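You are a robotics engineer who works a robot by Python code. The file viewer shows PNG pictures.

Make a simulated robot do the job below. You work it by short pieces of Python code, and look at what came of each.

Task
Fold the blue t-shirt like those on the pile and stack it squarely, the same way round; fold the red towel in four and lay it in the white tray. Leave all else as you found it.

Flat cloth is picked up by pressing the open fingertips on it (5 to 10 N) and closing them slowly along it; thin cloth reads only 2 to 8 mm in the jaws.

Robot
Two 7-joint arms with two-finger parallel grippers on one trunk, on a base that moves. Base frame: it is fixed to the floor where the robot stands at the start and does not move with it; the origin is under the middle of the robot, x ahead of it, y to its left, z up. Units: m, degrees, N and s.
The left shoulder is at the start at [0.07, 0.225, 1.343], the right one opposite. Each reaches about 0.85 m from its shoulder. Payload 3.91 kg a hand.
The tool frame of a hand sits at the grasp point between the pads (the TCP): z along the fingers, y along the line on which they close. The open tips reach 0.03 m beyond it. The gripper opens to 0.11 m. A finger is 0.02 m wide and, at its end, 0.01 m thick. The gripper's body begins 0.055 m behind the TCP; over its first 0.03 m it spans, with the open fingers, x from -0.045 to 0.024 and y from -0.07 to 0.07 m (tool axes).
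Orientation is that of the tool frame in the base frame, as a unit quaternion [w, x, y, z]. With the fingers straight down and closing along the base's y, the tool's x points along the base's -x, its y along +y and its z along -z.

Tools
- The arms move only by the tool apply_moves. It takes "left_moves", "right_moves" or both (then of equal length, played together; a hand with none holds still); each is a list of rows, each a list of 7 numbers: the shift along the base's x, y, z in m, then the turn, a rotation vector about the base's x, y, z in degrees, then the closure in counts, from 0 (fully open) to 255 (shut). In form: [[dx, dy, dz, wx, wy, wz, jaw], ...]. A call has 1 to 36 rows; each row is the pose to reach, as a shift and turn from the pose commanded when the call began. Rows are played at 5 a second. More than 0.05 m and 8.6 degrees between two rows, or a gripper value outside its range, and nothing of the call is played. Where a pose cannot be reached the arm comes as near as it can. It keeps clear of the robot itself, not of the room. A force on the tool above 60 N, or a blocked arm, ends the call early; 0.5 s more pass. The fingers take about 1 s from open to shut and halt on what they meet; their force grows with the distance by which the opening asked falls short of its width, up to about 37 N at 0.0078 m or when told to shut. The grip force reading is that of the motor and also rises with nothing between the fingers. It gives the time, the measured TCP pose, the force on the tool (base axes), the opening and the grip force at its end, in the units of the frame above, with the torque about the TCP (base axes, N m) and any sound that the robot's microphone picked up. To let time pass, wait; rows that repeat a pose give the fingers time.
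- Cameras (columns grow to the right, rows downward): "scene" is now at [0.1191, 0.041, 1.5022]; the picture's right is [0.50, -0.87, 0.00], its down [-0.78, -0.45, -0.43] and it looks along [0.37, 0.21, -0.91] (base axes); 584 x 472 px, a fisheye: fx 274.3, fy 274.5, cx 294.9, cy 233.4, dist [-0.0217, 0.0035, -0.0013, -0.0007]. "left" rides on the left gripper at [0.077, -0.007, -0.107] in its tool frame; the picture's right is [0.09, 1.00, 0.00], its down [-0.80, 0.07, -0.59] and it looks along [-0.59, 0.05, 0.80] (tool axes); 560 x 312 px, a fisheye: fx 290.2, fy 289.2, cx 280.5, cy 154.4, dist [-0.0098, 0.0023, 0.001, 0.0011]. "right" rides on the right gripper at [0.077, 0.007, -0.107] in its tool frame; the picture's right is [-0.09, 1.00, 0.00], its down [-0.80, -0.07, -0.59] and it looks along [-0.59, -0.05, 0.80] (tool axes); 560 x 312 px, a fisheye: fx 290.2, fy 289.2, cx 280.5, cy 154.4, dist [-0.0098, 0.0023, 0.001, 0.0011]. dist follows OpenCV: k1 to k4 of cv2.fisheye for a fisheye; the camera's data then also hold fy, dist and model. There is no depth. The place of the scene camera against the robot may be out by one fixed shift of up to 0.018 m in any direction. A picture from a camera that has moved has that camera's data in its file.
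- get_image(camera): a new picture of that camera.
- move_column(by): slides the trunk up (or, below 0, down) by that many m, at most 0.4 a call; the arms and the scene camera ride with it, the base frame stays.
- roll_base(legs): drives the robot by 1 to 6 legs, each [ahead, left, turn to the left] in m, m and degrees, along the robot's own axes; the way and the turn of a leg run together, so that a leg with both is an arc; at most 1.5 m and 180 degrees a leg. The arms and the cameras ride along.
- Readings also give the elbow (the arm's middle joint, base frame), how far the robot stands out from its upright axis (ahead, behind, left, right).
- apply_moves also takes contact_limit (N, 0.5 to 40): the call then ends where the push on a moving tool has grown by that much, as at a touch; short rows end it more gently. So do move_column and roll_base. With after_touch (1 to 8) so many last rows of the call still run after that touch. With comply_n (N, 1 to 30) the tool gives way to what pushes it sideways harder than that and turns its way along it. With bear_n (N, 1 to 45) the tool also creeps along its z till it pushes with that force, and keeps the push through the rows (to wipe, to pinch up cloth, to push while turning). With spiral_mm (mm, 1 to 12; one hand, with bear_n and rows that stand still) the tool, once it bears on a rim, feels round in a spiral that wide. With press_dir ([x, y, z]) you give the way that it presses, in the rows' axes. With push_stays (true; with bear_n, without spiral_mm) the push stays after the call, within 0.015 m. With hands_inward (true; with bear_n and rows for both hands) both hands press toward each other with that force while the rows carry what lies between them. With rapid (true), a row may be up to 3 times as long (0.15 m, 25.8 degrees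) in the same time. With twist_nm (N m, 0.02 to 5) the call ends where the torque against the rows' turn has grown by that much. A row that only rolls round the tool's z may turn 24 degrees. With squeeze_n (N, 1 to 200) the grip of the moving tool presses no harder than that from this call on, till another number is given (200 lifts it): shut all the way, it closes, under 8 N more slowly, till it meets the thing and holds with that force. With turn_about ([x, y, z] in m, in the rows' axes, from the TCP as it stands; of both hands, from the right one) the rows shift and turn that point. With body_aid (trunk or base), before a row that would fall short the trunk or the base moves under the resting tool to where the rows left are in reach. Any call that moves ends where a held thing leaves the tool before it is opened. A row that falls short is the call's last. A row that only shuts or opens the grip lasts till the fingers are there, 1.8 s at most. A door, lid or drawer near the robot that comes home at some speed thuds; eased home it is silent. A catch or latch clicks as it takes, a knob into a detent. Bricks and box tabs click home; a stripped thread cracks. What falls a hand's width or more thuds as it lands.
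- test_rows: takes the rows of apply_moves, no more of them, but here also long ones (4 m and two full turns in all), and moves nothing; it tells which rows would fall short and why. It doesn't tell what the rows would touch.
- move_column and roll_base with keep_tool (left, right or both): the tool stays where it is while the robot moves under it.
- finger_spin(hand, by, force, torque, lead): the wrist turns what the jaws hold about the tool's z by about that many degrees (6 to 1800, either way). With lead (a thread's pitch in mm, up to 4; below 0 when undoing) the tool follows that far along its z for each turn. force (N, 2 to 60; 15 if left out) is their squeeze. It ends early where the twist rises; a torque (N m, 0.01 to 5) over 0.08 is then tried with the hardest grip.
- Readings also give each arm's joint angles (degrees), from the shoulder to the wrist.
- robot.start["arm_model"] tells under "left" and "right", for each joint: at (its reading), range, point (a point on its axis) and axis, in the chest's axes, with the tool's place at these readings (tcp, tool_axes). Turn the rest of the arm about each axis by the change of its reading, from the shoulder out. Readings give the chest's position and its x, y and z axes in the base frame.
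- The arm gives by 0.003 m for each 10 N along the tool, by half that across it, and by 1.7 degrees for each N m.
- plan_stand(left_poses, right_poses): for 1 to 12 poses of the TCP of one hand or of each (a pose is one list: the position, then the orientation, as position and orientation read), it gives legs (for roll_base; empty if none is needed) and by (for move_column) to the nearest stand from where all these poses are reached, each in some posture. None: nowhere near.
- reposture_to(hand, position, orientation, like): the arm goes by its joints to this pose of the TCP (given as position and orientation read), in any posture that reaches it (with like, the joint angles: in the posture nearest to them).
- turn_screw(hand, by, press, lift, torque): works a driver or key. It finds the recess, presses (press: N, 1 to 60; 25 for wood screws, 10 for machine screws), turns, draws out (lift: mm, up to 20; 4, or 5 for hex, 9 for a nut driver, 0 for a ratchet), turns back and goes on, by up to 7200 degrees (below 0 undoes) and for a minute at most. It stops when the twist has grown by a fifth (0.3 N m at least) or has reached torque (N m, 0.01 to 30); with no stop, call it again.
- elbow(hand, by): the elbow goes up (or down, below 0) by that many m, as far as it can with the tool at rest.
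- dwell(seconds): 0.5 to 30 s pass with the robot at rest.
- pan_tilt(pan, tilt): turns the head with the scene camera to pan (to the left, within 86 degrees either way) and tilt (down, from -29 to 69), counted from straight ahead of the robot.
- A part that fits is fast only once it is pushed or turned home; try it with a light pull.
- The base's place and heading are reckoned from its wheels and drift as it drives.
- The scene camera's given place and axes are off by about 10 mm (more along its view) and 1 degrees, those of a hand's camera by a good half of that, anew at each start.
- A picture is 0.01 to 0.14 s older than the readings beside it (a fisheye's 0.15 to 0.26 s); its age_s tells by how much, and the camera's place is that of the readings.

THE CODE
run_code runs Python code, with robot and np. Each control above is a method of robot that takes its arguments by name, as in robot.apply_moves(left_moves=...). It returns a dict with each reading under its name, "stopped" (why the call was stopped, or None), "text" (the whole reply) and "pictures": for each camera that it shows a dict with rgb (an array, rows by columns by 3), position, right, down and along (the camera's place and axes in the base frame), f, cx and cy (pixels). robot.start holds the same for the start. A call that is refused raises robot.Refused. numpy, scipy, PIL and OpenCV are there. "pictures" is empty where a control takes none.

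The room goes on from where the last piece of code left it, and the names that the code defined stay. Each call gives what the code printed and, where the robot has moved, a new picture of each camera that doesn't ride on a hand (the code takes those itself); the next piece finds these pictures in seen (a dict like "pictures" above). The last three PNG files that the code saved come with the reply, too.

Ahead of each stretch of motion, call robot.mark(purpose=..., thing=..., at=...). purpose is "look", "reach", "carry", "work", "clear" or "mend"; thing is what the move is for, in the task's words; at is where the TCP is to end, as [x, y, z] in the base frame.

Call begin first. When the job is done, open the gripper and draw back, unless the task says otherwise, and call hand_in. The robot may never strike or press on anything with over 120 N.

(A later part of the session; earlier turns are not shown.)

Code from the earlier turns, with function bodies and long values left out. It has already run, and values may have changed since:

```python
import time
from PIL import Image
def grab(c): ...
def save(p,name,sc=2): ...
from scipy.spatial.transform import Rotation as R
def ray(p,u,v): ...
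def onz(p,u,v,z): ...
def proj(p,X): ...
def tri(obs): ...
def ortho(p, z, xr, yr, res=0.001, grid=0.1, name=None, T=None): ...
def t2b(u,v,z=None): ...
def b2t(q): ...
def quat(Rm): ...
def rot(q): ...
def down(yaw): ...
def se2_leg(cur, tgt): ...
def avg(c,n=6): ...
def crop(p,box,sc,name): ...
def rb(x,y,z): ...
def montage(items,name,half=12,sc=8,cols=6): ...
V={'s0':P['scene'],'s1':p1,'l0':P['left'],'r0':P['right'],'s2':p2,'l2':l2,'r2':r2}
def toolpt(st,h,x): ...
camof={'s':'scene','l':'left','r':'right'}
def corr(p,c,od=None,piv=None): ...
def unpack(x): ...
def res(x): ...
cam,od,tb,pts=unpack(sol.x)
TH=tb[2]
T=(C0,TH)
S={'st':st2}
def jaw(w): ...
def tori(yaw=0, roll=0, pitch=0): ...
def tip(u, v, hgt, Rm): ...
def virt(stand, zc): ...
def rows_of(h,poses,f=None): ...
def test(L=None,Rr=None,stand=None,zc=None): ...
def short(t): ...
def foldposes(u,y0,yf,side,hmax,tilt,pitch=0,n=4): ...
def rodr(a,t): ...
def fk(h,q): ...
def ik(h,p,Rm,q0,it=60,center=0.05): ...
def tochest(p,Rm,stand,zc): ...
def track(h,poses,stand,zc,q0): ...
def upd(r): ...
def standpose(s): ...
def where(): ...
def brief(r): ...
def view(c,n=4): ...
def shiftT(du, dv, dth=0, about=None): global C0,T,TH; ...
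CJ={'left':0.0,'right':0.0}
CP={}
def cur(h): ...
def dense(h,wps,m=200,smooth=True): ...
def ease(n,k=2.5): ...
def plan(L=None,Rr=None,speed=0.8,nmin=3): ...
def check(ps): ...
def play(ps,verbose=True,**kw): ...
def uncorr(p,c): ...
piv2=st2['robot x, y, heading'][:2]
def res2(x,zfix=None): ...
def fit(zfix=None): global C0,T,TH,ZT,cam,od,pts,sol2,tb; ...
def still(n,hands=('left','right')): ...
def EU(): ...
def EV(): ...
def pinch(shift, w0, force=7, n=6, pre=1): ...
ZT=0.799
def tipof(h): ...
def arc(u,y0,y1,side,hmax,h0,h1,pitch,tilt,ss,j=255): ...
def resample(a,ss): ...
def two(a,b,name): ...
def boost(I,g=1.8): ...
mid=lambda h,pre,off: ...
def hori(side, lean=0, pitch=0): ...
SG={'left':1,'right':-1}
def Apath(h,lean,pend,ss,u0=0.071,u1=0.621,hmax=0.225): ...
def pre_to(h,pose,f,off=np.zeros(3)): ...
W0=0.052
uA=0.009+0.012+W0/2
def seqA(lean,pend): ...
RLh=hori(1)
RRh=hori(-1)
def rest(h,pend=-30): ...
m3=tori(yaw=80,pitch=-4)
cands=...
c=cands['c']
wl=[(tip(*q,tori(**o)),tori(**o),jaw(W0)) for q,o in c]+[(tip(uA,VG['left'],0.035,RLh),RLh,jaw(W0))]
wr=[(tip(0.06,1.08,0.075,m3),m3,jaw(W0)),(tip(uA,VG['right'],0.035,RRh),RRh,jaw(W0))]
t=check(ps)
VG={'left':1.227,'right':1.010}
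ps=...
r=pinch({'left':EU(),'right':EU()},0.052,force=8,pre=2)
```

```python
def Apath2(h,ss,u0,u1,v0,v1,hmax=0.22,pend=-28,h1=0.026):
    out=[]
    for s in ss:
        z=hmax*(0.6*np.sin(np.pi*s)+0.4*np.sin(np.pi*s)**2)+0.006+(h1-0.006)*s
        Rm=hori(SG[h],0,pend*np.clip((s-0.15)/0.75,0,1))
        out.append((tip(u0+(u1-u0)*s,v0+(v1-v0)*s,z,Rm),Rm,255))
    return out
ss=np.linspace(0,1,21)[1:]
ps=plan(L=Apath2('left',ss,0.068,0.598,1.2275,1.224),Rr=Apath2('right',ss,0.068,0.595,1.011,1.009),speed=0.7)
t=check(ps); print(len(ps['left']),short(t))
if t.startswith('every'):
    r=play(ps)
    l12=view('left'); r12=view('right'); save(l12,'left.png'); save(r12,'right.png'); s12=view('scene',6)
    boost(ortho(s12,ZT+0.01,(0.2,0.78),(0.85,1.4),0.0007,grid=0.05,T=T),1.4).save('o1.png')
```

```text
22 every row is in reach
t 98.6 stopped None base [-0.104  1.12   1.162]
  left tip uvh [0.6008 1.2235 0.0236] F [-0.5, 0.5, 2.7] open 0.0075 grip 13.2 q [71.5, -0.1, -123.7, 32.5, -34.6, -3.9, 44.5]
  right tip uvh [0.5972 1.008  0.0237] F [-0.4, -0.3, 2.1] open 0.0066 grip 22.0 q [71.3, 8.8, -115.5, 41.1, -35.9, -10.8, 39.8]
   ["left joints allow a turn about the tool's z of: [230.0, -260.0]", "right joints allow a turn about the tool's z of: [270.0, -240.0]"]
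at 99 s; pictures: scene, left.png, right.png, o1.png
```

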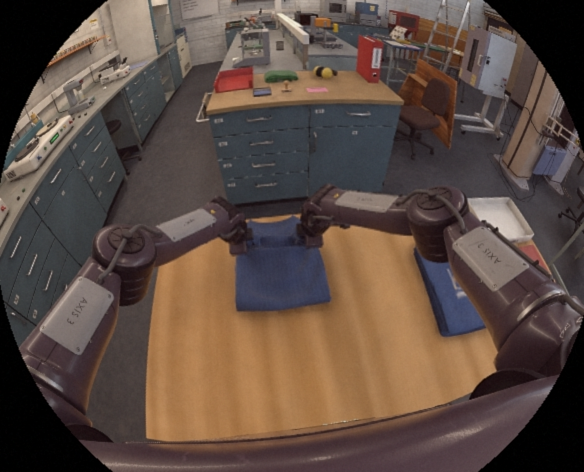

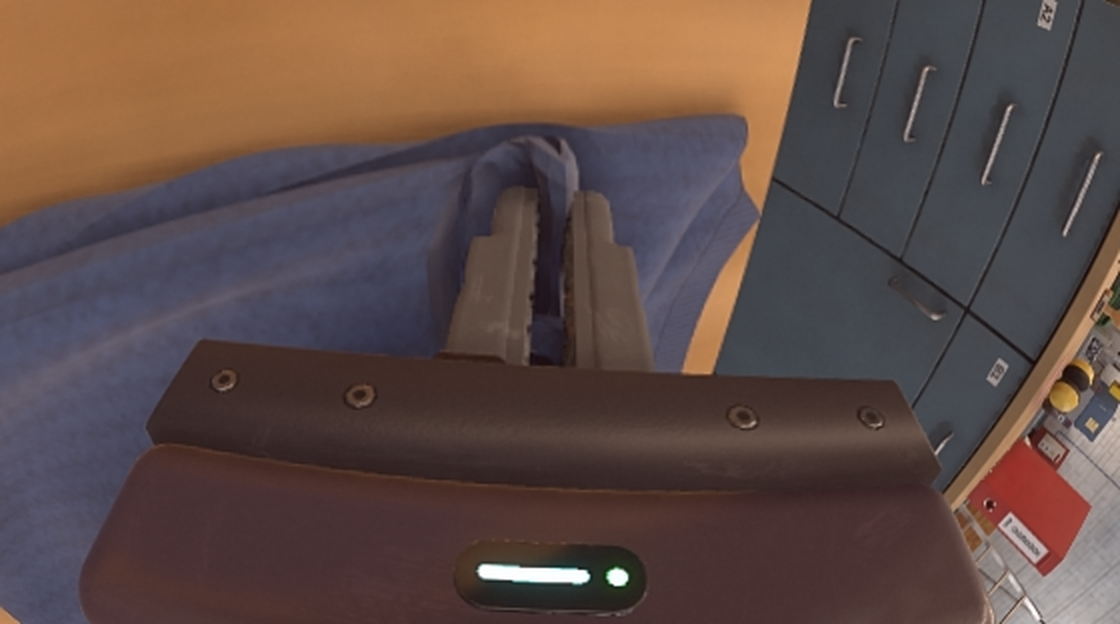

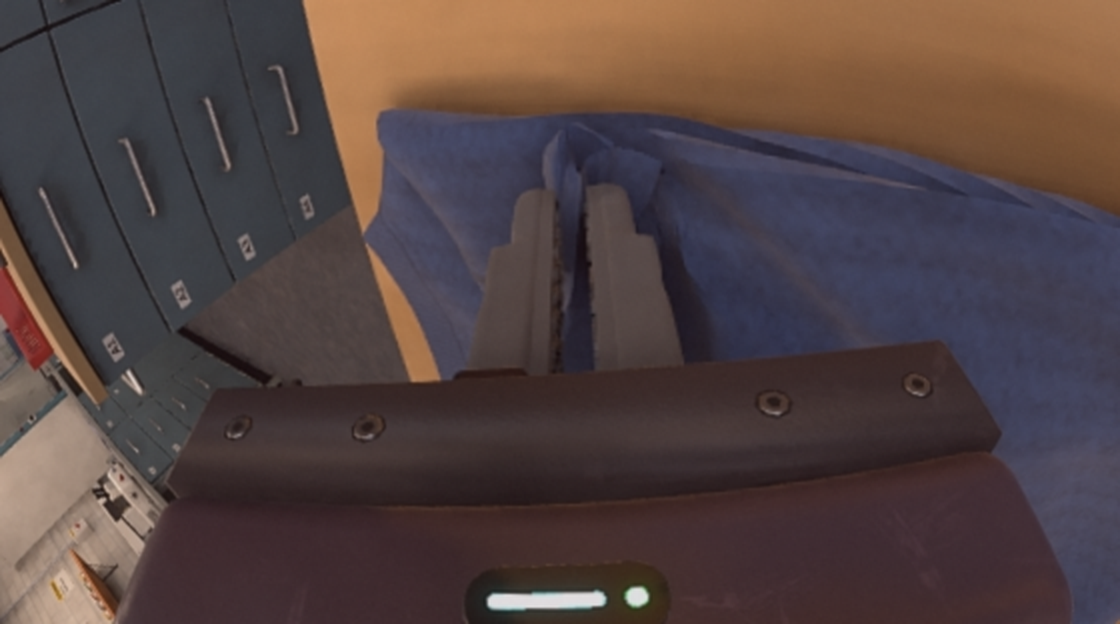

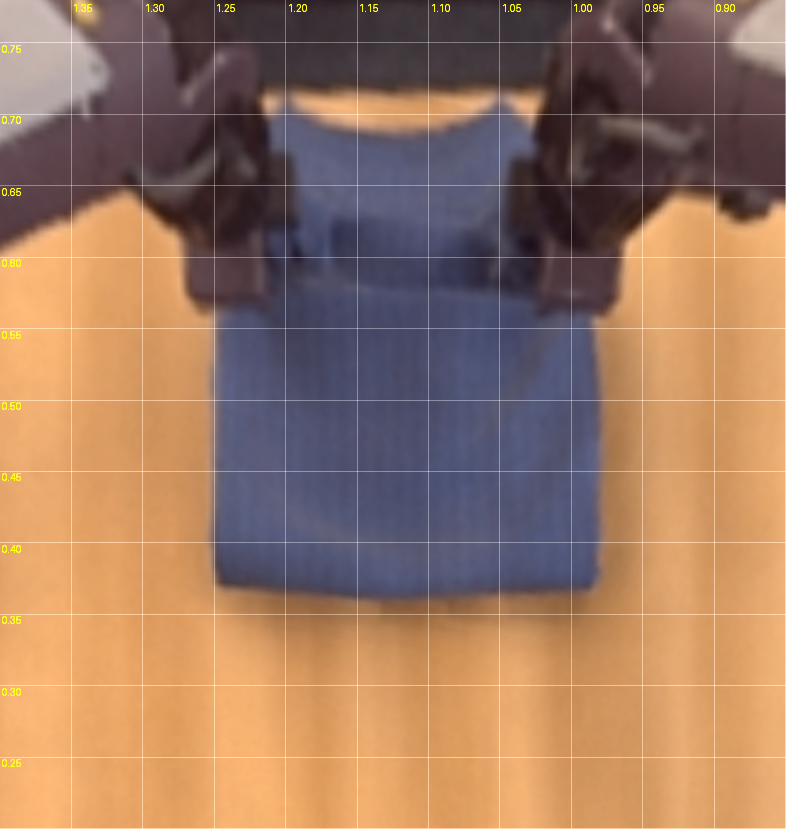

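```python
robot.mark(purpose="clear",thing="blue t-shirt's hem",at=[float(x) for x in tip(0.60,1.224,0.08,hori(1,0,-28))])
ps={}
for h in('left','right'):
    t_=tipof(h); out=[]
    for du,dz,w,pt in [(0.002,0.002,0.022,-28),(0.008,0.005,0.036,-29),(0.016,0.007,0.044,-30),(0.026,0.009,0.044,-32),(0.036,0.014,0.044,-34),(0.04,0.028,0.044,-34),(0.03,0.05,0.044,-32),(0.01,0.065,0.044,-28)]:
        Rm=hori(SG[h],0,pt); out.append((tip(t_[0]+du,t_[1],t_[2]+dz,Rm),Rm,jaw(w)))
    ps[h]=out
t=check(ps); print(short(t))
if t.startswith('every'):
    r=play(ps)
    l12=view('left'); r12=view('right'); save(l12,'left.png'); save(r12,'right.png'); s12=view('scene',6)
    boost(ortho(s12,ZT+0.01,(0.2,0.78),(0.85,1.4),0.0007,grid=0.05,T=T),1.4).save('o1.png')
```

```text
every row is in reach
t 101.8 stopped None base [-0.104  1.12   1.162]
  left tip uvh [0.609  1.2242 0.089 ] F [0.8, 1.2, 0.5] open 0.0445 grip 0.0 q [80.8, 6.5, -119.7, 46.9, -40.7, -7.6, 46.0]
  right tip uvh [0.6062 1.0078 0.0887] F [-0.3, 0.1, -0.6] open 0.0442 grip 0.0 q [80.0, 13.7, -114.7, 52.5, -42.3, -12.2, 43.8]
   ["left joints allow a turn about the tool's z of: [240.0, -270.0]", "right joints allow a turn about the tool's z of: [270.0, -240.0]"]
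at 102 s; pictures: scene, left.png, right.png, o1.png
```

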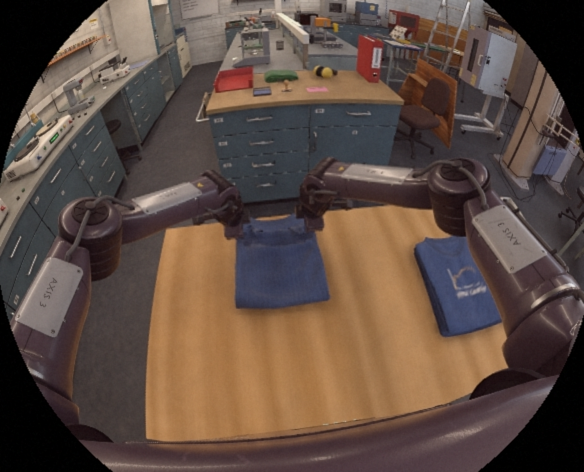

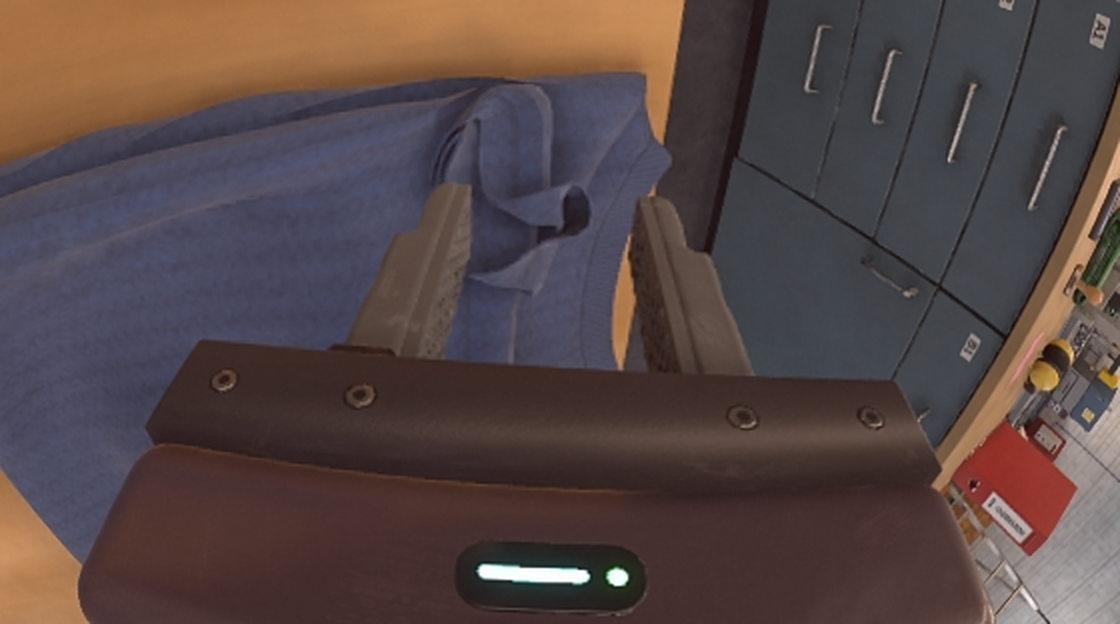

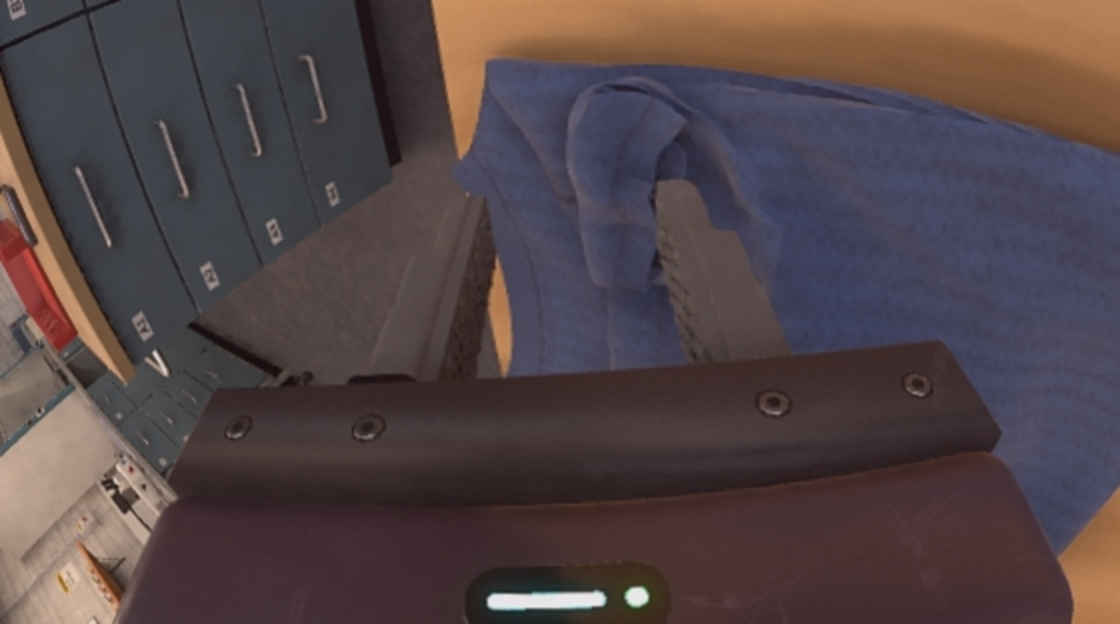

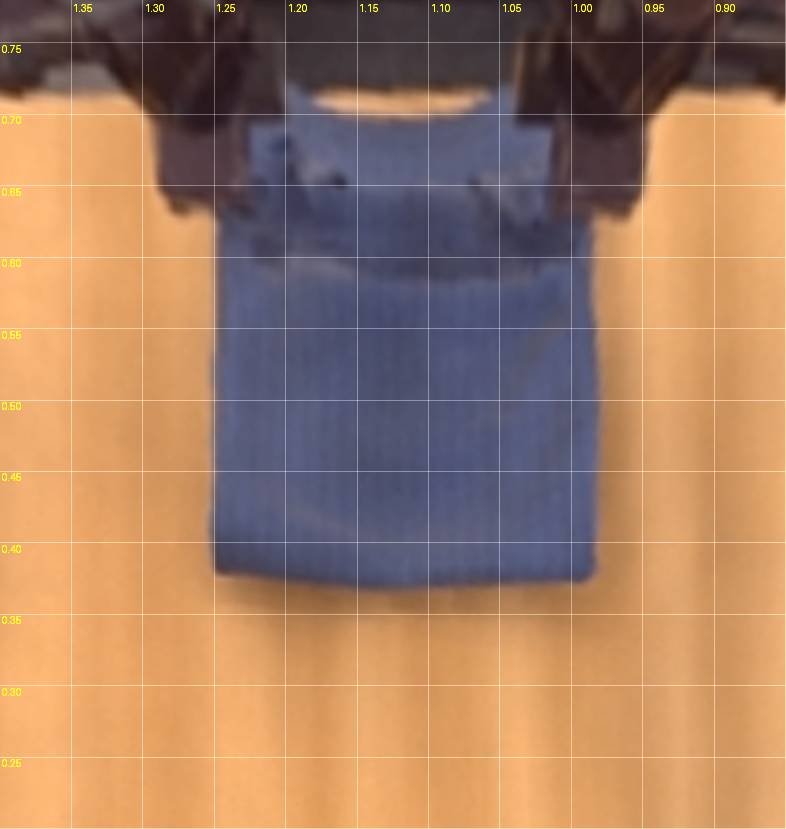

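```python
def pair(c,psi,theta,leanL=0,leanR=0,half=0.11,jw=255):
    # c=(u,v,h) midpoint of the fingertips; psi=0: left hand on +v side, cameras outward.
    # theta<0: fingers point to +u at psi=0 (about the fold axis, in the pair's frame)
    Rz=R.from_euler('z',psi,degrees=True); out={}
    for h,ln in(('left',leanL),('right',leanR)):
        Rm=Rz*hori(SG[h],ln,theta); off=Rz.apply(EV()*SG[h]*half)
        out[h]=(t2b(c[0],c[1],ZT+c[2])+off-Rm.apply([0,0,0.03]),Rm,jw)
    return out
def rframe(stand,x,y):
    a=np.radians(stand[2]); return (stand[0]+x*np.cos(a)-y*np.sin(a),stand[1]+x*np.sin(a)+y*np.cos(a))
def inrob(stand,u,v):
    a=np.radians(stand[2]); du,dv=u-stand[0],v-stand[1]; return np.array([du*np.cos(a)+dv*np.sin(a),-du*np.sin(a)+dv*np.cos(a)])
def seq_cross(stand,th,lL,lR,sg=1):
    h=stand[2]; G=(0.385,1.117); g=inrob(stand,*G); dl=sg*180-h
    wp=[pair((*rframe(stand,0.58,0.0),0.10),h+dl*0.3,-12,jw=140),
        pair((*rframe(stand,0.50,g[1]*0.3),0.10),h+dl*0.6,th*0.2,lL*.5,lR*.5,jw=140),
        pair((*rframe(stand,(0.5+g[0])/2,g[1]*0.7),0.09),h+dl*0.85,th*0.7,lL,lR,jw=140),
        pair((*G,0.06),sg*180,th,lL,lR,jw=140),pair((*G,0.01),sg*180,th,lL,lR,jw=140)]
    return wp
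def tst(wp,stand,zc): return short(test([w['left'] for w in wp],[w['right'] for w in wp],stand,zc))
t0=time.time()
for stand in [(-0.10,0.85,70),(-0.10,0.75,70),(-0.10,0.75,85),(-0.08,0.80,55)]:
  for zc in (1.343,):
    for th in (20,40):
      for lL,lR in((0,0),(15,-15)):
        print(stand,np.round(inrob(stand,0.385,1.117),2),zc,th,lL,lR,tst(seq_cross(stand,th,lL,lR),stand,zc)[:260])
print(time.time()-t0)
```

```text
(-0.1, 0.85, 70) [ 0.42 -0.36] 1.343 20 0 0 left hand would fall short: row 3, 4, 5 (row 3: the arm would meet the robot's body; short by 0.026 m and 4.0 deg
(-0.1, 0.85, 70) [ 0.42 -0.36] 1.343 20 15 -15 left hand would fall short: row 3, 4, 5 (row 3: the arm would meet the robot's body; short by 0.027 m and 4.0 deg
(-0.1, 0.85, 70) [ 0.42 -0.36] 1.343 40 0 0 left hand would fall short: row 4, 5 (row 4: the arm would meet the robot's body; short by 0.085 m and 12.0 deg
(-0.1, 0.85, 70) [ 0.42 -0.36] 1.343 40 15 -15 left hand would fall short: row 4, 5 (row 4: the arm would meet the robot's body; short by 0.099 m and 14.0 deg
(-0.1, 0.75, 70) [ 0.51 -0.33] 1.343 20 0 0 left hand would fall short: row 3, 4, 5 (row 3: the arm would meet the robot's body; short by 0.004 m and 1.0 deg
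(-0.1, 0.75, 70) [ 0.51 -0.33] 1.343 20 15 -15 left hand would fall short: row 4, 5 (row 4: the arm would meet the robot's body; short by 0.131 m and 17.0 deg
(-0.1, 0.75, 70) [ 0.51 -0.33] 1.343 40 0 0 left hand would fall short: row 4, 5 (row 4: the arm would meet the robot's body; short by 0.05 m and 8.0 deg
(-0.1, 0.75, 70) [ 0.51 -0.33] 1.343 40 15 -15 left hand would fall short: row 4, 5 (row 4: the arm would meet the robot's body; short by 0.058 m and 9.0 deg
(-0.1, 0.75, 85) [ 0.41 -0.45] 1.343 20 0 0 left hand would fall short: row 3, 4, 5 (row 3: the arm would meet the robot's body; short by 0.081 m and 9.0 deg
(-0.1, 0.75, 85) [ 0.41 -0.45] 1.343 20 15 -15 left hand would fall short: row 3, 4, 5 (row 3: the arm would meet the robot's body; short by 0.053 m and 7.0 deg
(-0.1, 0.75, 85) [ 0.41 -0.45] 1.343 40 0 0 left hand would fall short: row 4, 5 (row 4: the arm would meet the robot's body; short by 0.169 m and 19.0 deg
(-0.1, 0.75, 85) [ 0.41 -0.45] 1.343 40 15 -15 left hand would fall short: row 4, 5 (row 4: the arm would meet the robot's body; short by 0.149 m and 16.0 deg
(-0.08, 0.8, 55) [ 0.53 -0.2 ] 1.343 20 0 0 left hand would fall short: row 4, 5 (row 4: the arm would meet the robot's body; short by 0.022 m and 4.0 deg | right hand would fall short: row 5 (row 5: the arm would meet the other arm; short by 0.031 m and 0.0 deg
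(-0.08, 0.8, 55) [ 0.53 -0.2 ] 1.343 20 15 -15 left hand would fall short: row 4, 5 (row 4: the arm would meet the robot's body; short by 0.047 m and 9.0 deg
(-0.08, 0.8, 55) [ 0.53 -0.2 ] 1.343 40 0 0 every row is in reach
(-0.08, 0.8, 55) [ 0.53 -0.2 ] 1.343 40 15 -15 every row is in reach
25.882677793502808
at 102 s; pictures: scene
```

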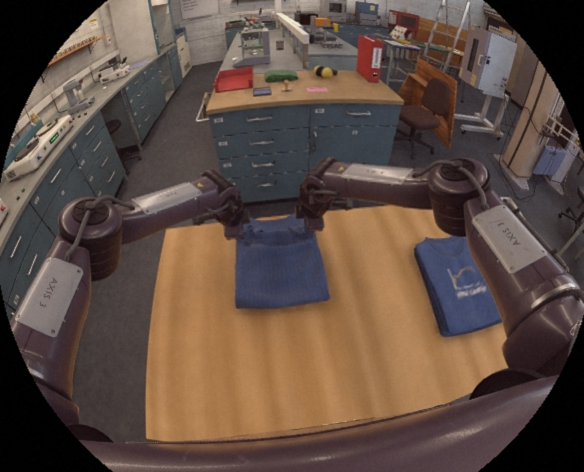

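```python
def seq_lift(stand,th,lL,lR,prof=0,G=(0.385,1.117),xe=0.52,the=-45):
    h=stand[2]; g=inrob(stand,*G); dl=180-h; out=[]
    pr=[[(0.0,0.08),(0.08,0.17),(0.25,0.27),(0.5,0.35),(0.75,0.39),(1,0.40)],
        [(0.0,0.08),(0.0,0.18),(0.08,0.28),(0.3,0.36),(0.65,0.40),(1,0.40)],
        [(0.05,0.07),(0.25,0.14),(0.5,0.22),(0.7,0.3),(0.87,0.37),(1,0.40)]][prof]
    for k,(fr,z) in enumerate(pr):
        w=(k+1)/len(pr); m=min(1,fr*1.5)
        out.append(pair((*rframe(stand,g[0]+(xe-g[0])*m,g[1]*(1-m)),z),180-dl*fr,th+(the-th)*fr,lL*(1-fr),lR*(1-fr)))
    return out
t0=time.time()
for stand in [(-0.10,0.80,55),(-0.10,0.85,50),(-0.10,0.90,45),(-0.10,0.76,58),(-0.10,0.83,45)]:
  for zc in (1.343,1.44):
    for th in (33,45):
        a=tst(seq_cross(stand,th,0,0)+seq_lift(stand,th,0,0,0),stand,zc)
        print(stand,np.round(inrob(stand,0.385,1.117),2),zc,th,a[:300])
print(time.time()-t0)
```

```text
(-0.1, 0.8, 55) [ 0.54 -0.22] 1.343 33 left hand would fall short: row 3, 8, 9, 10, 11 (row 3: the arm would meet the other arm; short by 0.02 m and 5.0 deg | right hand would fall short: row 11 (row 11: the arm would meet the other arm; short by 0.013 m and 7.0 deg
(-0.1, 0.8, 55) [ 0.54 -0.22] 1.343 45 left hand would fall short: row 8, 9 (row 8: the arm would meet the other arm; short by 0.064 m and 13.0 deg | right hand would fall short: row 8 (row 8: the arm would meet the other arm; short by 0.045 m and 12.0 deg
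(-0.1, 0.8, 55) [ 0.54 -0.22] 1.44 33 left hand would fall short: row 4, 5, 6 (row 4: the arm would meet the robot's body; short by 0.035 m and 7.0 deg | right hand would fall short: row 5, 6 (row 5: the arm would meet the other arm; short by 0.05 m and 0.0 deg
(-0.1, 0.8, 55) [ 0.54 -0.22] 1.44 45 left hand would fall short: row 4, 5, 6, 8, 9 (row 4: the arm would meet the robot's body; short by 0.015 m and 3.0 deg | right hand would fall short: row 3, 4, 5, 6 (row 3: the arm is stretched; short by 0.014 m and 20.0 deg
(-0.1, 0.85, 50) [ 0.52 -0.2 ] 1.343 33 left hand would fall short: row 8, 9, 10, 11 (row 8: joint 5, 7 at its end ; short by 0.102 m and 19.0 deg | right hand would fall short: row 11 (row 11: the arm would meet the other arm; short by 0.056 m and 31.0 deg
(-0.1, 0.85, 50) [ 0.52 -0.2 ] 1.343 45 left hand would fall short: row 3, 8, 9 (row 3: the arm would meet the other arm; short by 0.045 m and 14.0 deg | right hand would fall short: row 11 (row 11: the arm would meet the other arm; short by 0.015 m and 8.0 deg
(-0.1, 0.85, 50) [ 0.52 -0.2 ] 1.44 33 left hand would fall short: row 4, 5, 6, 7, 8, 9 (row 4: the arm would meet the robot's body; short by 0.025 m and 5.0 deg | right hand would fall short: row 5 (row 5: the arm would meet the other arm; short by 0.039 m and 0.0 deg
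(-0.1, 0.85, 50) [ 0.52 -0.2 ] 1.44 45 left hand would fall short: row 4, 5, 6, 8, 9 (row 4: the arm would meet the robot's body; short by 0.008 m and 2.0 deg | right hand would fall short: row 5, 10 (row 5: the arm would meet the robot's body; short by 0.021 m and 0.0 deg
(-0.1, 0.9, 45) [ 0.5  -0.19] 1.343 33 left hand would fall short: row 8, 9, 10, 11 (row 8: the arm would meet the robot's body; short by 0.113 m and 24.0 deg | right hand would fall short: row 11 (row 11: the arm would meet the other arm; short by 0.03 m and 16.0 deg
(-0.1, 0.9, 45) [ 0.5  -0.19] 1.343 45 left hand would fall short: row 8, 9, 10 (row 8: joint 5, 7 at its end ; short by 0.069 m and 14.0 deg
(-0.1, 0.9, 45) [ 0.5  -0.19] 1.44 33 left hand would fall short: row 4, 5, 6, 8, 9 (row 4: the arm would meet the robot's body; short by 0.021 m and 5.0 deg | right hand would fall short: row 5, 11 (row 5: the arm would meet the other arm; short by 0.02 m and 0.0 deg
(-0.1, 0.9, 45) [ 0.5  -0.19] 1.44 45 left hand would fall short: row 4, 5, 6, 8, 9, 10 (row 4: the arm would meet the robot's body; short by 0.009 m and 2.0 deg | right hand would fall short: row 10 (row 10: the arm would meet the other arm; short by 0.059 m and 40.0 deg
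(-0.1, 0.76, 58) [ 0.56 -0.22] 1.343 33 left hand would fall short: row 5, 8 (row 5: the arm would meet the robot's body; short by 0.027 m and 0.0 deg | right hand would fall short: row 5, 9, 10, 11 (row 5: the arm would meet the other arm; short by 0.012 m and 0.0 deg
(-0.1, 0.76, 58) [ 0.56 -0.22] 1.343 45 left hand would fall short: row 8 (row 8: the arm would meet the other arm; short by 0.128 m and 25.0 deg | right hand would fall short: row 9, 10, 11 (row 9: joint 5, 6 at its end ; short by 0.062 m and 27.0 deg
(-0.1, 0.76, 58) [ 0.56 -0.22] 1.44 33 left hand would fall short: row 4, 5, 6 (row 4: the arm would meet the robot's body; short by 0.045 m and 9.0 deg | right hand would fall short: row 3, 4, 5, 6, 9 (row 3: the arm is stretched; short by 0.016 m and 14.0 deg
(-0.1, 0.76, 58) [ 0.56 -0.22] 1.44 45 left hand would fall short: row 4, 5, 6, 8 (row 4: the arm would meet the robot's body; short by 0.021 m and 4.0 deg | right hand would fall short: row 3, 4, 5, 6 (row 3: the arm is stretched; short by 0.026 m and 26.0 deg
(-0.1, 0.83, 45) [ 0.55 -0.14] 1.343 33 left hand would fall short: row 3, 7, 8, 9, 10, 11 (row 3: the arm would meet the other arm; short by 0.083 m and 27.0 deg | right hand would fall short: row 9, 10, 11 (row 9: joint 5, 6 at its end ; short by 0.069 m and 32.0 deg
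(-0.1, 0.83, 45) [ 0.55 -0.14] 1.343 45 left hand would fall short: row 7, 8, 9 (row 7: the arm would meet the other arm; short by 0.006 m and 1.0 deg | right hand would fall short: row 9, 10, 11 (row 9: joint 5, 6 at its end ; short by 0.053 m and 24.0 deg
(-0.1, 0.83, 45) [ 0.55 -0.14] 1.44 33 left hand would fall short: row 5, 6 (row 5: the arm would meet the robot's body; short by 0.038 m and 0.0 deg | right hand would fall short: row 3, 4, 5, 6 (row 3: the arm is stretched; short by 0.014 m and 22.0 deg
(-0.1, 0.83, 45) [ 0.55 -0.14] 1.44 45 left hand would fall short: row 5, 7, 8 (row 5: the arm would meet the robot's body; short by 0.02 m and 0.0 deg | right hand would fall short: row 3, 4, 5, 6, 7 (row 3: the arm is stretched; short by 0.023 m and 38.0 deg
74.93173265457153
at 102 s; pictures: scene
```

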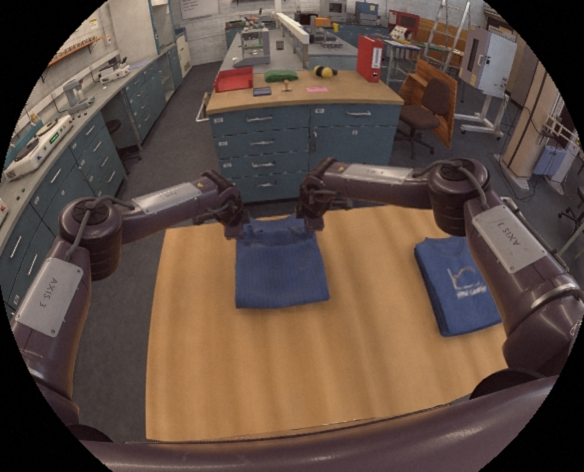

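```python
G=(0.385,1.117)
def seqW(stand,th,lL,lR,zlift=0.40,xe=0.55,the=-40):
    h=stand[2]; g=inrob(stand,*G); dl=-180-h
    wp=[pair((*rframe(stand,0.62,g[1]*0.5),0.10),h+dl*0.5,-10,lL*.5,lR*.5,jw=140),pair((*G,0.07),-180,th,lL,lR,jw=140),pair((*G,0.01),-180,th,lL,lR,jw=140)]
    for fr,z in [(0.0,0.08),(0.08,0.17),(0.25,0.27),(0.5,0.35),(0.75,0.39),(1,0.40)]:
        m=min(1,fr*1.5)
        wp.append(pair((*rframe(stand,g[0]+(xe-g[0])*m,g[1]*(1-m)),z*zlift/0.4),-180-dl*fr,th+(the-th)*fr,lL*(1-fr),lR*(1-fr)))
    return wp
t0=time.time()
for stand in [(0.42,1.78,-110),(0.52,1.78,-115),(0.38,1.78,-100)]:
  for zc in (1.343,1.26):
    for th,lL,lR in ((12,30,-15),(12,40,-25),(25,40,-25)):
        print(stand,np.round(inrob(stand,*G),2),zc,th,lL,lR,tst(seqW(stand,th,lL,lR,0.30),stand,zc)[:300])
print(time.time()-t0)
```

```text
(0.42, 1.78, -110) [0.63 0.19] 1.343 12 30 -15 left hand would fall short: row 1, 2, 3, 4, 5, 6, 7, 9 (row 1: joint 3 at its end ; short by 0.005 m and 2.0 deg | right hand would fall short: row 2, 3, 4, 5, 6, 7, 8, 9 (row 2: the arm would meet the robot's body; short by 0.12 m and 35.0 deg
(0.42, 1.78, -110) [0.63 0.19] 1.343 12 40 -25 left hand would fall short: row 1, 2, 3, 4, 5, 6, 7, 9 (row 1: joint 3 at its end ; short by 0.015 m and 7.0 deg | right hand would fall short: row 2, 3, 4, 5, 6, 7, 8, 9 (row 2: the arm would meet the robot's body; short by 0.14 m and 42.0 deg
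(0.42, 1.78, -110) [0.63 0.19] 1.343 25 40 -25 left hand would fall short: row 1, 2, 3, 4, 5, 6, 7, 9 (row 1: joint 3 at its end ; short by 0.015 m and 7.0 deg | right hand would fall short: row 2, 3, 4, 5, 6, 7, 8, 9 (row 2: the arm would meet the robot's body; short by 0.134 m and 48.0 deg
(0.42, 1.78, -110) [0.63 0.19] 1.26 12 30 -15 left hand would fall short: row 2, 3, 4, 5, 6, 7 (row 2: joint 3 at its end ; short by 0.082 m and 41.0 deg | right hand would fall short: row 2, 3, 4, 5, 6 (row 2: the arm would meet the robot's body; short by 0.114 m and 33.0 deg
(0.42, 1.78, -110) [0.63 0.19] 1.26 12 40 -25 left hand would fall short: row 2, 3, 4, 5, 6, 7 (row 2: joint 3 at its end ; short by 0.089 m and 46.0 deg | right hand would fall short: row 2, 3, 4, 5, 6, 7 (row 2: joint 2, 5 at its end ; short by 0.144 m and 43.0 deg
(0.42, 1.78, -110) [0.63 0.19] 1.26 25 40 -25 left hand would fall short: row 2, 3, 4, 5, 6, 7 (row 2: joint 3 at its end ; short by 0.089 m and 51.0 deg | right hand would fall short: row 2, 3, 4, 5, 6, 7 (row 2: joint 2, 5 at its end ; short by 0.139 m and 50.0 deg
(0.52, 1.78, -115) [0.66 0.16] 1.343 12 30 -15 left hand would fall short: row 2, 3, 4, 5, 6, 7 (row 2: joint 3 at its end ; short by 0.102 m and 41.0 deg | right hand would fall short: row 2, 3, 4, 5, 6, 7, 8, 9 (row 2: the arm would meet the robot's body; short by 0.08 m and 27.0 deg
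(0.52, 1.78, -115) [0.66 0.16] 1.343 12 40 -25 left hand would fall short: row 1, 2, 3, 4, 5, 6, 7 (row 1: joint 3 at its end ; short by 0.007 m and 3.0 deg | right hand would fall short: row 2, 3, 4, 5, 6, 7, 8, 9 (row 2: the arm would meet the robot's body; short by 0.099 m and 33.0 deg
(0.52, 1.78, -115) [0.66 0.16] 1.343 25 40 -25 left hand would fall short: row 1, 2, 3, 4, 5, 6, 7 (row 1: joint 3 at its end ; short by 0.007 m and 3.0 deg | right hand would fall short: row 2, 3, 4, 5, 6, 7, 8, 9 (row 2: the arm would meet the robot's body; short by 0.092 m and 37.0 deg
(0.52, 1.78, -115) [0.66 0.16] 1.26 12 30 -15 left hand would fall short: row 2, 3, 4, 5, 6, 7 (row 2: joint 3 at its end ; short by 0.096 m and 38.0 deg | right hand would fall short: row 2, 3, 4, 5, 6 (row 2: the arm would meet the robot's body; short by 0.086 m and 28.0 deg
(0.52, 1.78, -115) [0.66 0.16] 1.26 12 40 -25 left hand would fall short: row 2, 3, 4, 5, 6, 7 (row 2: joint 3 at its end ; short by 0.102 m and 42.0 deg | right hand would fall short: row 2, 3, 4, 5, 6, 7 (row 2: joint 2, 5 at its end ; short by 0.112 m and 37.0 deg
(0.52, 1.78, -115) [0.66 0.16] 1.26 25 40 -25 left hand would fall short: row 2, 3, 4, 5, 6, 7 (row 2: joint 3 at its end ; short by 0.104 m and 49.0 deg | right hand would fall short: row 2, 3, 4, 5, 6, 7 (row 2: joint 2, 5 at its end ; short by 0.107 m and 44.0 deg
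(0.38, 1.78, -100) [0.65 0.12] 1.343 12 30 -15 left hand would fall short: row 1, 2, 3, 4, 5, 6, 7 (row 1: the arm is stretched; short by 0.004 m and 3.0 deg | right hand would fall short: row 2, 3, 4, 5, 6, 7, 8, 9 (row 2: the arm would meet the robot's body; short by 0.059 m and 23.0 deg
(0.38, 1.78, -100) [0.65 0.12] 1.343 12 40 -25 left hand would fall short: row 1, 2, 3, 4, 5, 6, 7 (row 1: joint 3 at its end ; short by 0.016 m and 12.0 deg | right hand would fall short: row 2, 3, 4, 5, 6, 7, 8, 9 (row 2: the arm would meet the robot's body; short by 0.089 m and 35.0 deg
(0.38, 1.78, -100) [0.65 0.12] 1.343 25 40 -25 left hand would fall short: row 1, 2, 3, 4, 5, 6, 7 (row 1: joint 3 at its end ; short by 0.016 m and 12.0 deg | right hand would fall short: row 2, 3, 4, 5, 6, 7, 8, 9 (row 2: the arm would meet the robot's body; short by 0.073 m and 34.0 deg
(0.38, 1.78, -100) [0.65 0.12] 1.26 12 30 -15 left hand would fall short: row 2, 3, 4, 5, 6, 7 (row 2: joint 3 at its end ; short by 0.093 m and 48.0 deg | right hand would fall short: row 2, 3, 4, 5 (row 2: the arm would meet the robot's body; short by 0.065 m and 25.0 deg
(0.38, 1.78, -100) [0.65 0.12] 1.26 12 40 -25 left hand would fall short: row 2, 3, 4, 5, 6, 7, 8, 9 (row 2: the arm is stretched; short by 0.094 m and 49.0 deg | right hand would fall short: row 2, 3, 4, 5, 6, 7 (row 2: the arm would meet the robot's body; short by 0.099 m and 39.0 deg
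(0.38, 1.78, -100) [0.65 0.12] 1.26 25 40 -25 left hand would fall short: row 2, 3, 4, 5, 6, 7, 8, 9 (row 2: the arm is stretched; short by 0.097 m and 54.0 deg | right hand would fall short: row 2, 3, 4, 5, 6 (row 2: the arm would meet the robot's body; short by 0.092 m and 43.0 deg
45.1344518661499
at 102 s; pictures: scene
```

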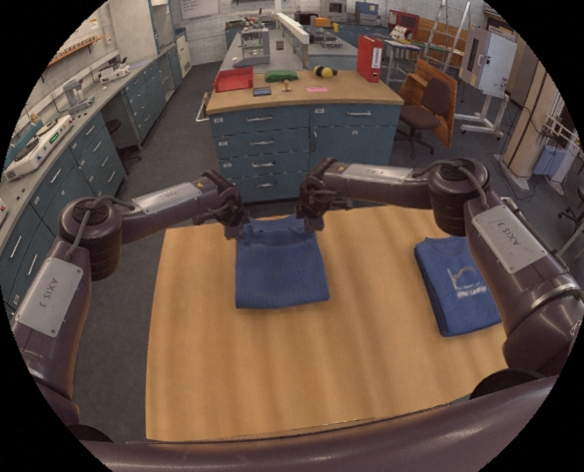

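```python
t0=time.time()
for stand in [(0.42,1.78,-110),(0.52,1.78,-115),(0.38,1.78,-100)]:
  for zc in (1.343,1.26):
    for th,lL,lR in ((12,-30,10),(12,-40,20),(25,-40,20)):
        print(stand,np.round(inrob(stand,*G),2),zc,th,lL,lR,tst(seqW(stand,th,lL,lR,0.30),stand,zc)[:300])
print(time.time()-t0)
```

```text
(0.42, 1.78, -110) [0.63 0.19] 1.343 12 -30 10 left hand would fall short: row 3 (row 3: the arm is stretched; short by 0.029 m and 0.0 deg | right hand would fall short: row 3 (row 3: the arm would meet the robot's body; short by 0.02 m and 0.0 deg
(0.42, 1.78, -110) [0.63 0.19] 1.343 12 -40 20 every row is in reach
(0.42, 1.78, -110) [0.63 0.19] 1.343 25 -40 20 left hand would fall short: row 3 (row 3: the arm is stretched; short by 0.041 m and 0.0 deg
(0.42, 1.78, -110) [0.63 0.19] 1.26 12 -30 10 every row is in reach
(0.42, 1.78, -110) [0.63 0.19] 1.26 12 -40 20 every row is in reach
(0.42, 1.78, -110) [0.63 0.19] 1.26 25 -40 20 every row is in reach
(0.52, 1.78, -115) [0.66 0.16] 1.343 12 -30 10 left hand would fall short: row 2, 3, 4 (row 2: the arm is stretched; short by 0.017 m and 8.0 deg
(0.52, 1.78, -115) [0.66 0.16] 1.343 12 -40 20 left hand would fall short: row 3, 4 (row 3: the arm is stretched; short by 0.055 m and 0.0 deg
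(0.52, 1.78, -115) [0.66 0.16] 1.343 25 -40 20 left hand would fall short: row 2, 3, 4, 5 (row 2: the arm is stretched; short by 0.025 m and 15.0 deg
(0.52, 1.78, -115) [0.66 0.16] 1.26 12 -30 10 left hand would fall short: row 3 (row 3: the arm is stretched; short by 0.009 m and 0.0 deg
(0.52, 1.78, -115) [0.66 0.16] 1.26 12 -40 20 every row is in reach
(0.52, 1.78, -115) [0.66 0.16] 1.26 25 -40 20 left hand would fall short: row 3, 8 (row 3: joint 4 at its end ; short by 0.028 m and 0.0 deg
(0.38, 1.78, -100) [0.65 0.12] 1.343 12 -30 10 left hand would fall short: row 2, 3, 4 (row 2: the arm is stretched; short by 0.01 m and 6.0 deg
(0.38, 1.78, -100) [0.65 0.12] 1.343 12 -40 20 left hand would fall short: row 3 (row 3: joint 4 at its end ; short by 0.039 m and 0.0 deg
(0.38, 1.78, -100) [0.65 0.12] 1.343 25 -40 20 left hand would fall short: row 2, 3, 4 (row 2: the arm is stretched; short by 0.012 m and 8.0 deg
(0.38, 1.78, -100) [0.65 0.12] 1.26 12 -30 10 every row is in reach
(0.38, 1.78, -100) [0.65 0.12] 1.26 12 -40 20 every row is in reach
(0.38, 1.78, -100) [0.65 0.12] 1.26 25 -40 20 every row is in reach
17.521838903427124
at 102 s; pictures: scene
```

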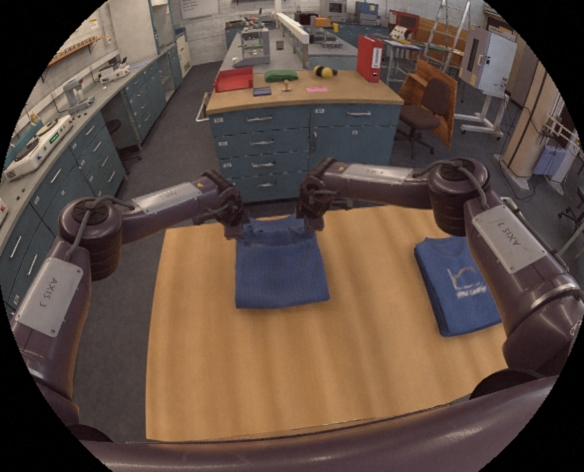

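```python
od2=sol2.x[-6:-3]
def v2(k): return corr(V[k],cam[camof[k[0]]],od2,piv2)
def barfit(ob):
    A=[];b=[]
    for k,u,v in ob:
        p=v2(k); d=ray(p,u/2-.25,v/2-.25); o=p['position']; ov=b2t(o)[1]; dv=d@EV()
        n=np.array([d[2],-dv]); n/=np.linalg.norm(n); A.append(n); b.append(n@[ov,o[2]])
    return np.linalg.lstsq(np.array(A),np.array(b),rcond=None)[0]
print('bar v,z',barfit([('l2',470.5,250),('r2',762,200),('s2',439,650)]))
for uv in [(428,170),(463,170),(357,330),(403,330)]:
    p=v2('l2'); d=ray(p,uv[0]/2,uv[1]/2); o=p['position']
    for uu in (0.035,0.065):
        s=(uu-b2t(o)[0])/(d@EU()); X=o+s*d; print(uv,uu,np.round(b2t(X),3),round(X[2],2),end=' ; ')
    print()
def legpath(a,b,n=30):
    l=se2_leg(a,b); out=[]; q=np.array(a,float)
    for i in range(n):
        th=np.radians(q[2]+l[2]/n/2); q=q+[(np.cos(th)*l[0]-np.sin(th)*l[1])/n,(np.sin(th)*l[0]+np.cos(th)*l[1])/n,l[2]/n]; out.append([*b2t(q[:2]),q[2]-TH])
    return l,np.array(out)
def clearance(path):
    d=[]
    for vb in (1.465,0.06):
        uu=np.clip(path[:,0],0.05,0.68); d.append(np.hypot(path[:,0]-uu,path[:,1]-vb).min())
    return min(d)
def route(ws):
    a=list(S['st']['robot x, y, heading']); legs=[]
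    for w in ws:
        b=standpose(w); l,pth=legpath(a,b); legs.append(l); print(np.round(l,3),'clear',round(clearance(pth),3)); a=b
    return legs
legs=route([(-0.34,1.40,-25),(-0.02,1.83,-85),(0.42,1.80,-110)])
for stand in [(0.42,1.80,-110),(0.42,1.82,-110)]:
  for zc in (1.26,1.20):
    for th,lL,lR in ((14,-25,10),(14,-32,12)):
        print(stand,zc,th,lL,lR,tst(seqW(stand,th,lL,lR,0.22),stand,zc)[:300])
```

```text
bar v,z [1.46645526 0.16636287]
(428, 170) 0.035 [0.035 1.449] 0.43 ; (428, 170) 0.065 [0.065 1.434] 0.36 ; 
(463, 170) 0.035 [0.035 1.49 ] 0.42 ; (463, 170) 0.065 [0.065 1.48 ] 0.35 ; 
(357, 330) 0.035 [0.035 1.454] 0.73 ; (357, 330) 0.065 [0.065 1.44 ] 0.69 ; 
(403, 330) 0.035 [0.035 1.489] 0.72 ; (403, 330) 0.065 [0.065 1.479] 0.69 ; 
[ -0.291   0.227 -26.162] clear 0.361
[ -0.177   0.533 -60.   ] clear 0.345
[ -0.028   0.444 -25.   ] clear 0.335
(0.42, 1.8, -110) 1.26 14 -25 10 left hand would fall short: row 3 (row 3: the arm is stretched; short by 0.018 m and 0.0 deg
(0.42, 1.8, -110) 1.26 14 -32 12 every row is in reach
(0.42, 1.8, -110) 1.2 14 -25 10 every row is in reach
(0.42, 1.8, -110) 1.2 14 -32 12 every row is in reach
(0.42, 1.82, -110) 1.26 14 -25 10 left hand would fall short: row 2, 3, 4 (row 2: the arm is stretched; short by 0.006 m and 2.0 deg | right hand would fall short: row 3, 4 (row 3: the arm would meet the robot's body; short by 0.048 m and 0.0 deg
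(0.42, 1.82, -110) 1.26 14 -32 12 left hand would fall short: row 3 (row 3: the arm would meet the other arm; short by 0.021 m and 0.0 deg
(0.42, 1.82, -110) 1.2 14 -25 10 left hand would fall short: row 3 (row 3: the arm is stretched; short by 0.009 m and 0.0 deg
(0.42, 1.82, -110) 1.2 14 -32 12 every row is in reach
at 102 s; pictures: scene
```

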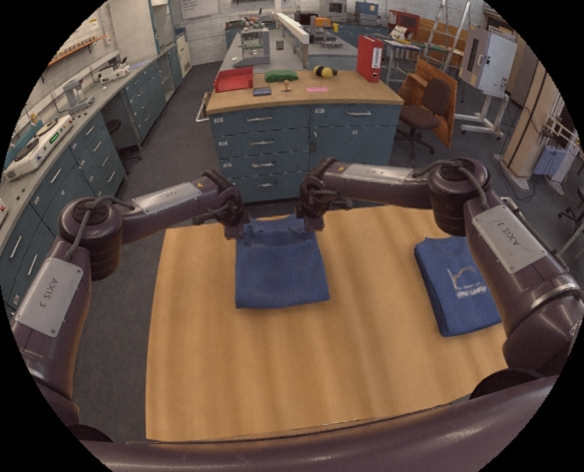

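```python
standW=(0.42,1.80,-110); zcW=1.22; W0=0.048
f=virt(standW,zcW); g=inrob(standW,*G); dl=-180-standW[2]
wp=[pair((*rframe(standW,0.66,g[1]*0.45),0.04),standW[2]+dl*0.5,-8,-14,5,jw=jaw(W0)),pair((*G,0.06),-180,14,-28,10,jw=jaw(W0))]
wl=[(*f(*w['left'][:2]),w['left'][2]) for w in wp]; wr=[(*f(*w['right'][:2]),w['right'][2]) for w in wp]
ps=plan(L=wl,Rr=wr,speed=0.9); n=len(ps['left'])
tail=[pair((*G,0.008),-180,14,-28,10),pair((*G,0.08),-180,14,-28,10)]
for fr,z in [(0.25,0.12),(0.5,0.15),(0.75,0.17),(1,0.18)]:
    m=min(1,fr*1.3); tail.append(pair((*rframe(standW,g[0]+(0.58-g[0])*m,g[1]*(1-m)),z),-180-dl*fr,14+(-35-14)*fr,-28*(1-fr),10*(1-fr)))
t=test(ps['left']+[(*f(*w['left'][:2]),255) for w in tail],ps['right']+[(*f(*w['right'][:2]),255) for w in tail]); print(n,short(t))
print('min tip height',min((p+Rm.apply([0,0,0.03]))[2]-ZT for h in ps for p,Rm,j in ps[h]))
ws=[(-0.35,1.40,-25),(-0.01,1.86,-85),standW]
legs=route(ws)
if t.startswith('every'):
    robot.mark(purpose="reach",thing="folded blue t-shirt, by its fold",at=[float(x) for x in pair((*G,0.008),-180,14,-28,10)['left'][0]])
    r=play(ps)
    if r['stopped'] is None:
        r=upd(robot.roll_base(legs=legs)); CP.clear(); brief(r)
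        s13=view('scene',6); l13=view('left'); r13=view('right')
        save(s13,'s.png'); boost(ortho(s13,ZT+0.005,(-0.1,0.85),(0.2,1.65),0.0012,grid=0.05,T=T),1.3).save('o1.png')
```

```text
13 every row is in reach
min tip height 0.09620875970243736
[ -0.301   0.225 -26.162] clear 0.364
[ -0.19    0.568 -60.   ] clear 0.36
[ 3.00e-03  4.38e-01 -2.50e+01] clear 0.335
t 107.7 stopped None base [-0.104  1.12   1.162]
  left tip uvh [0.6493 1.375  0.1803] F [0.5, -0.6, -0.2] open 0.0474 grip 0.0 q [72.2, 8.1, -59.7, 25.2, -53.1, -53.9, -84.4]
  right tip uvh [0.4438 1.2938 0.1797] F [-1.3, 0.1, 0.8] open 0.0473 grip 0.1 q [75.4, -10.3, -80.0, 45.3, -72.4, -12.6, 121.1]
   ["left joints allow a turn about the tool's z of: [90.0, -160.0]", "right joints allow a turn about the tool's z of: [70.0, -250.0]"]
t 116.1 stopped None base [   0.413    1.777 -110.538]
  left tip uvh [0.37   0.984  0.1806] F [0.7, -1.3, -0.8] open 0.0474 grip 0.1 q [72.3, 7.7, -59.7, 24.6, -52.9, -54.0, -84.8]
  right tip uvh [0.3712 1.2047 0.18  ] F [-0.3, 0.4, 0.4] open 0.0473 grip 0.0 q [75.5, -10.1, -79.9, 45.4, -72.5, -12.5, 121.0]
   ['cut short: leg 2']
at 116 s; pictures: scene, s.png, o1.png
```

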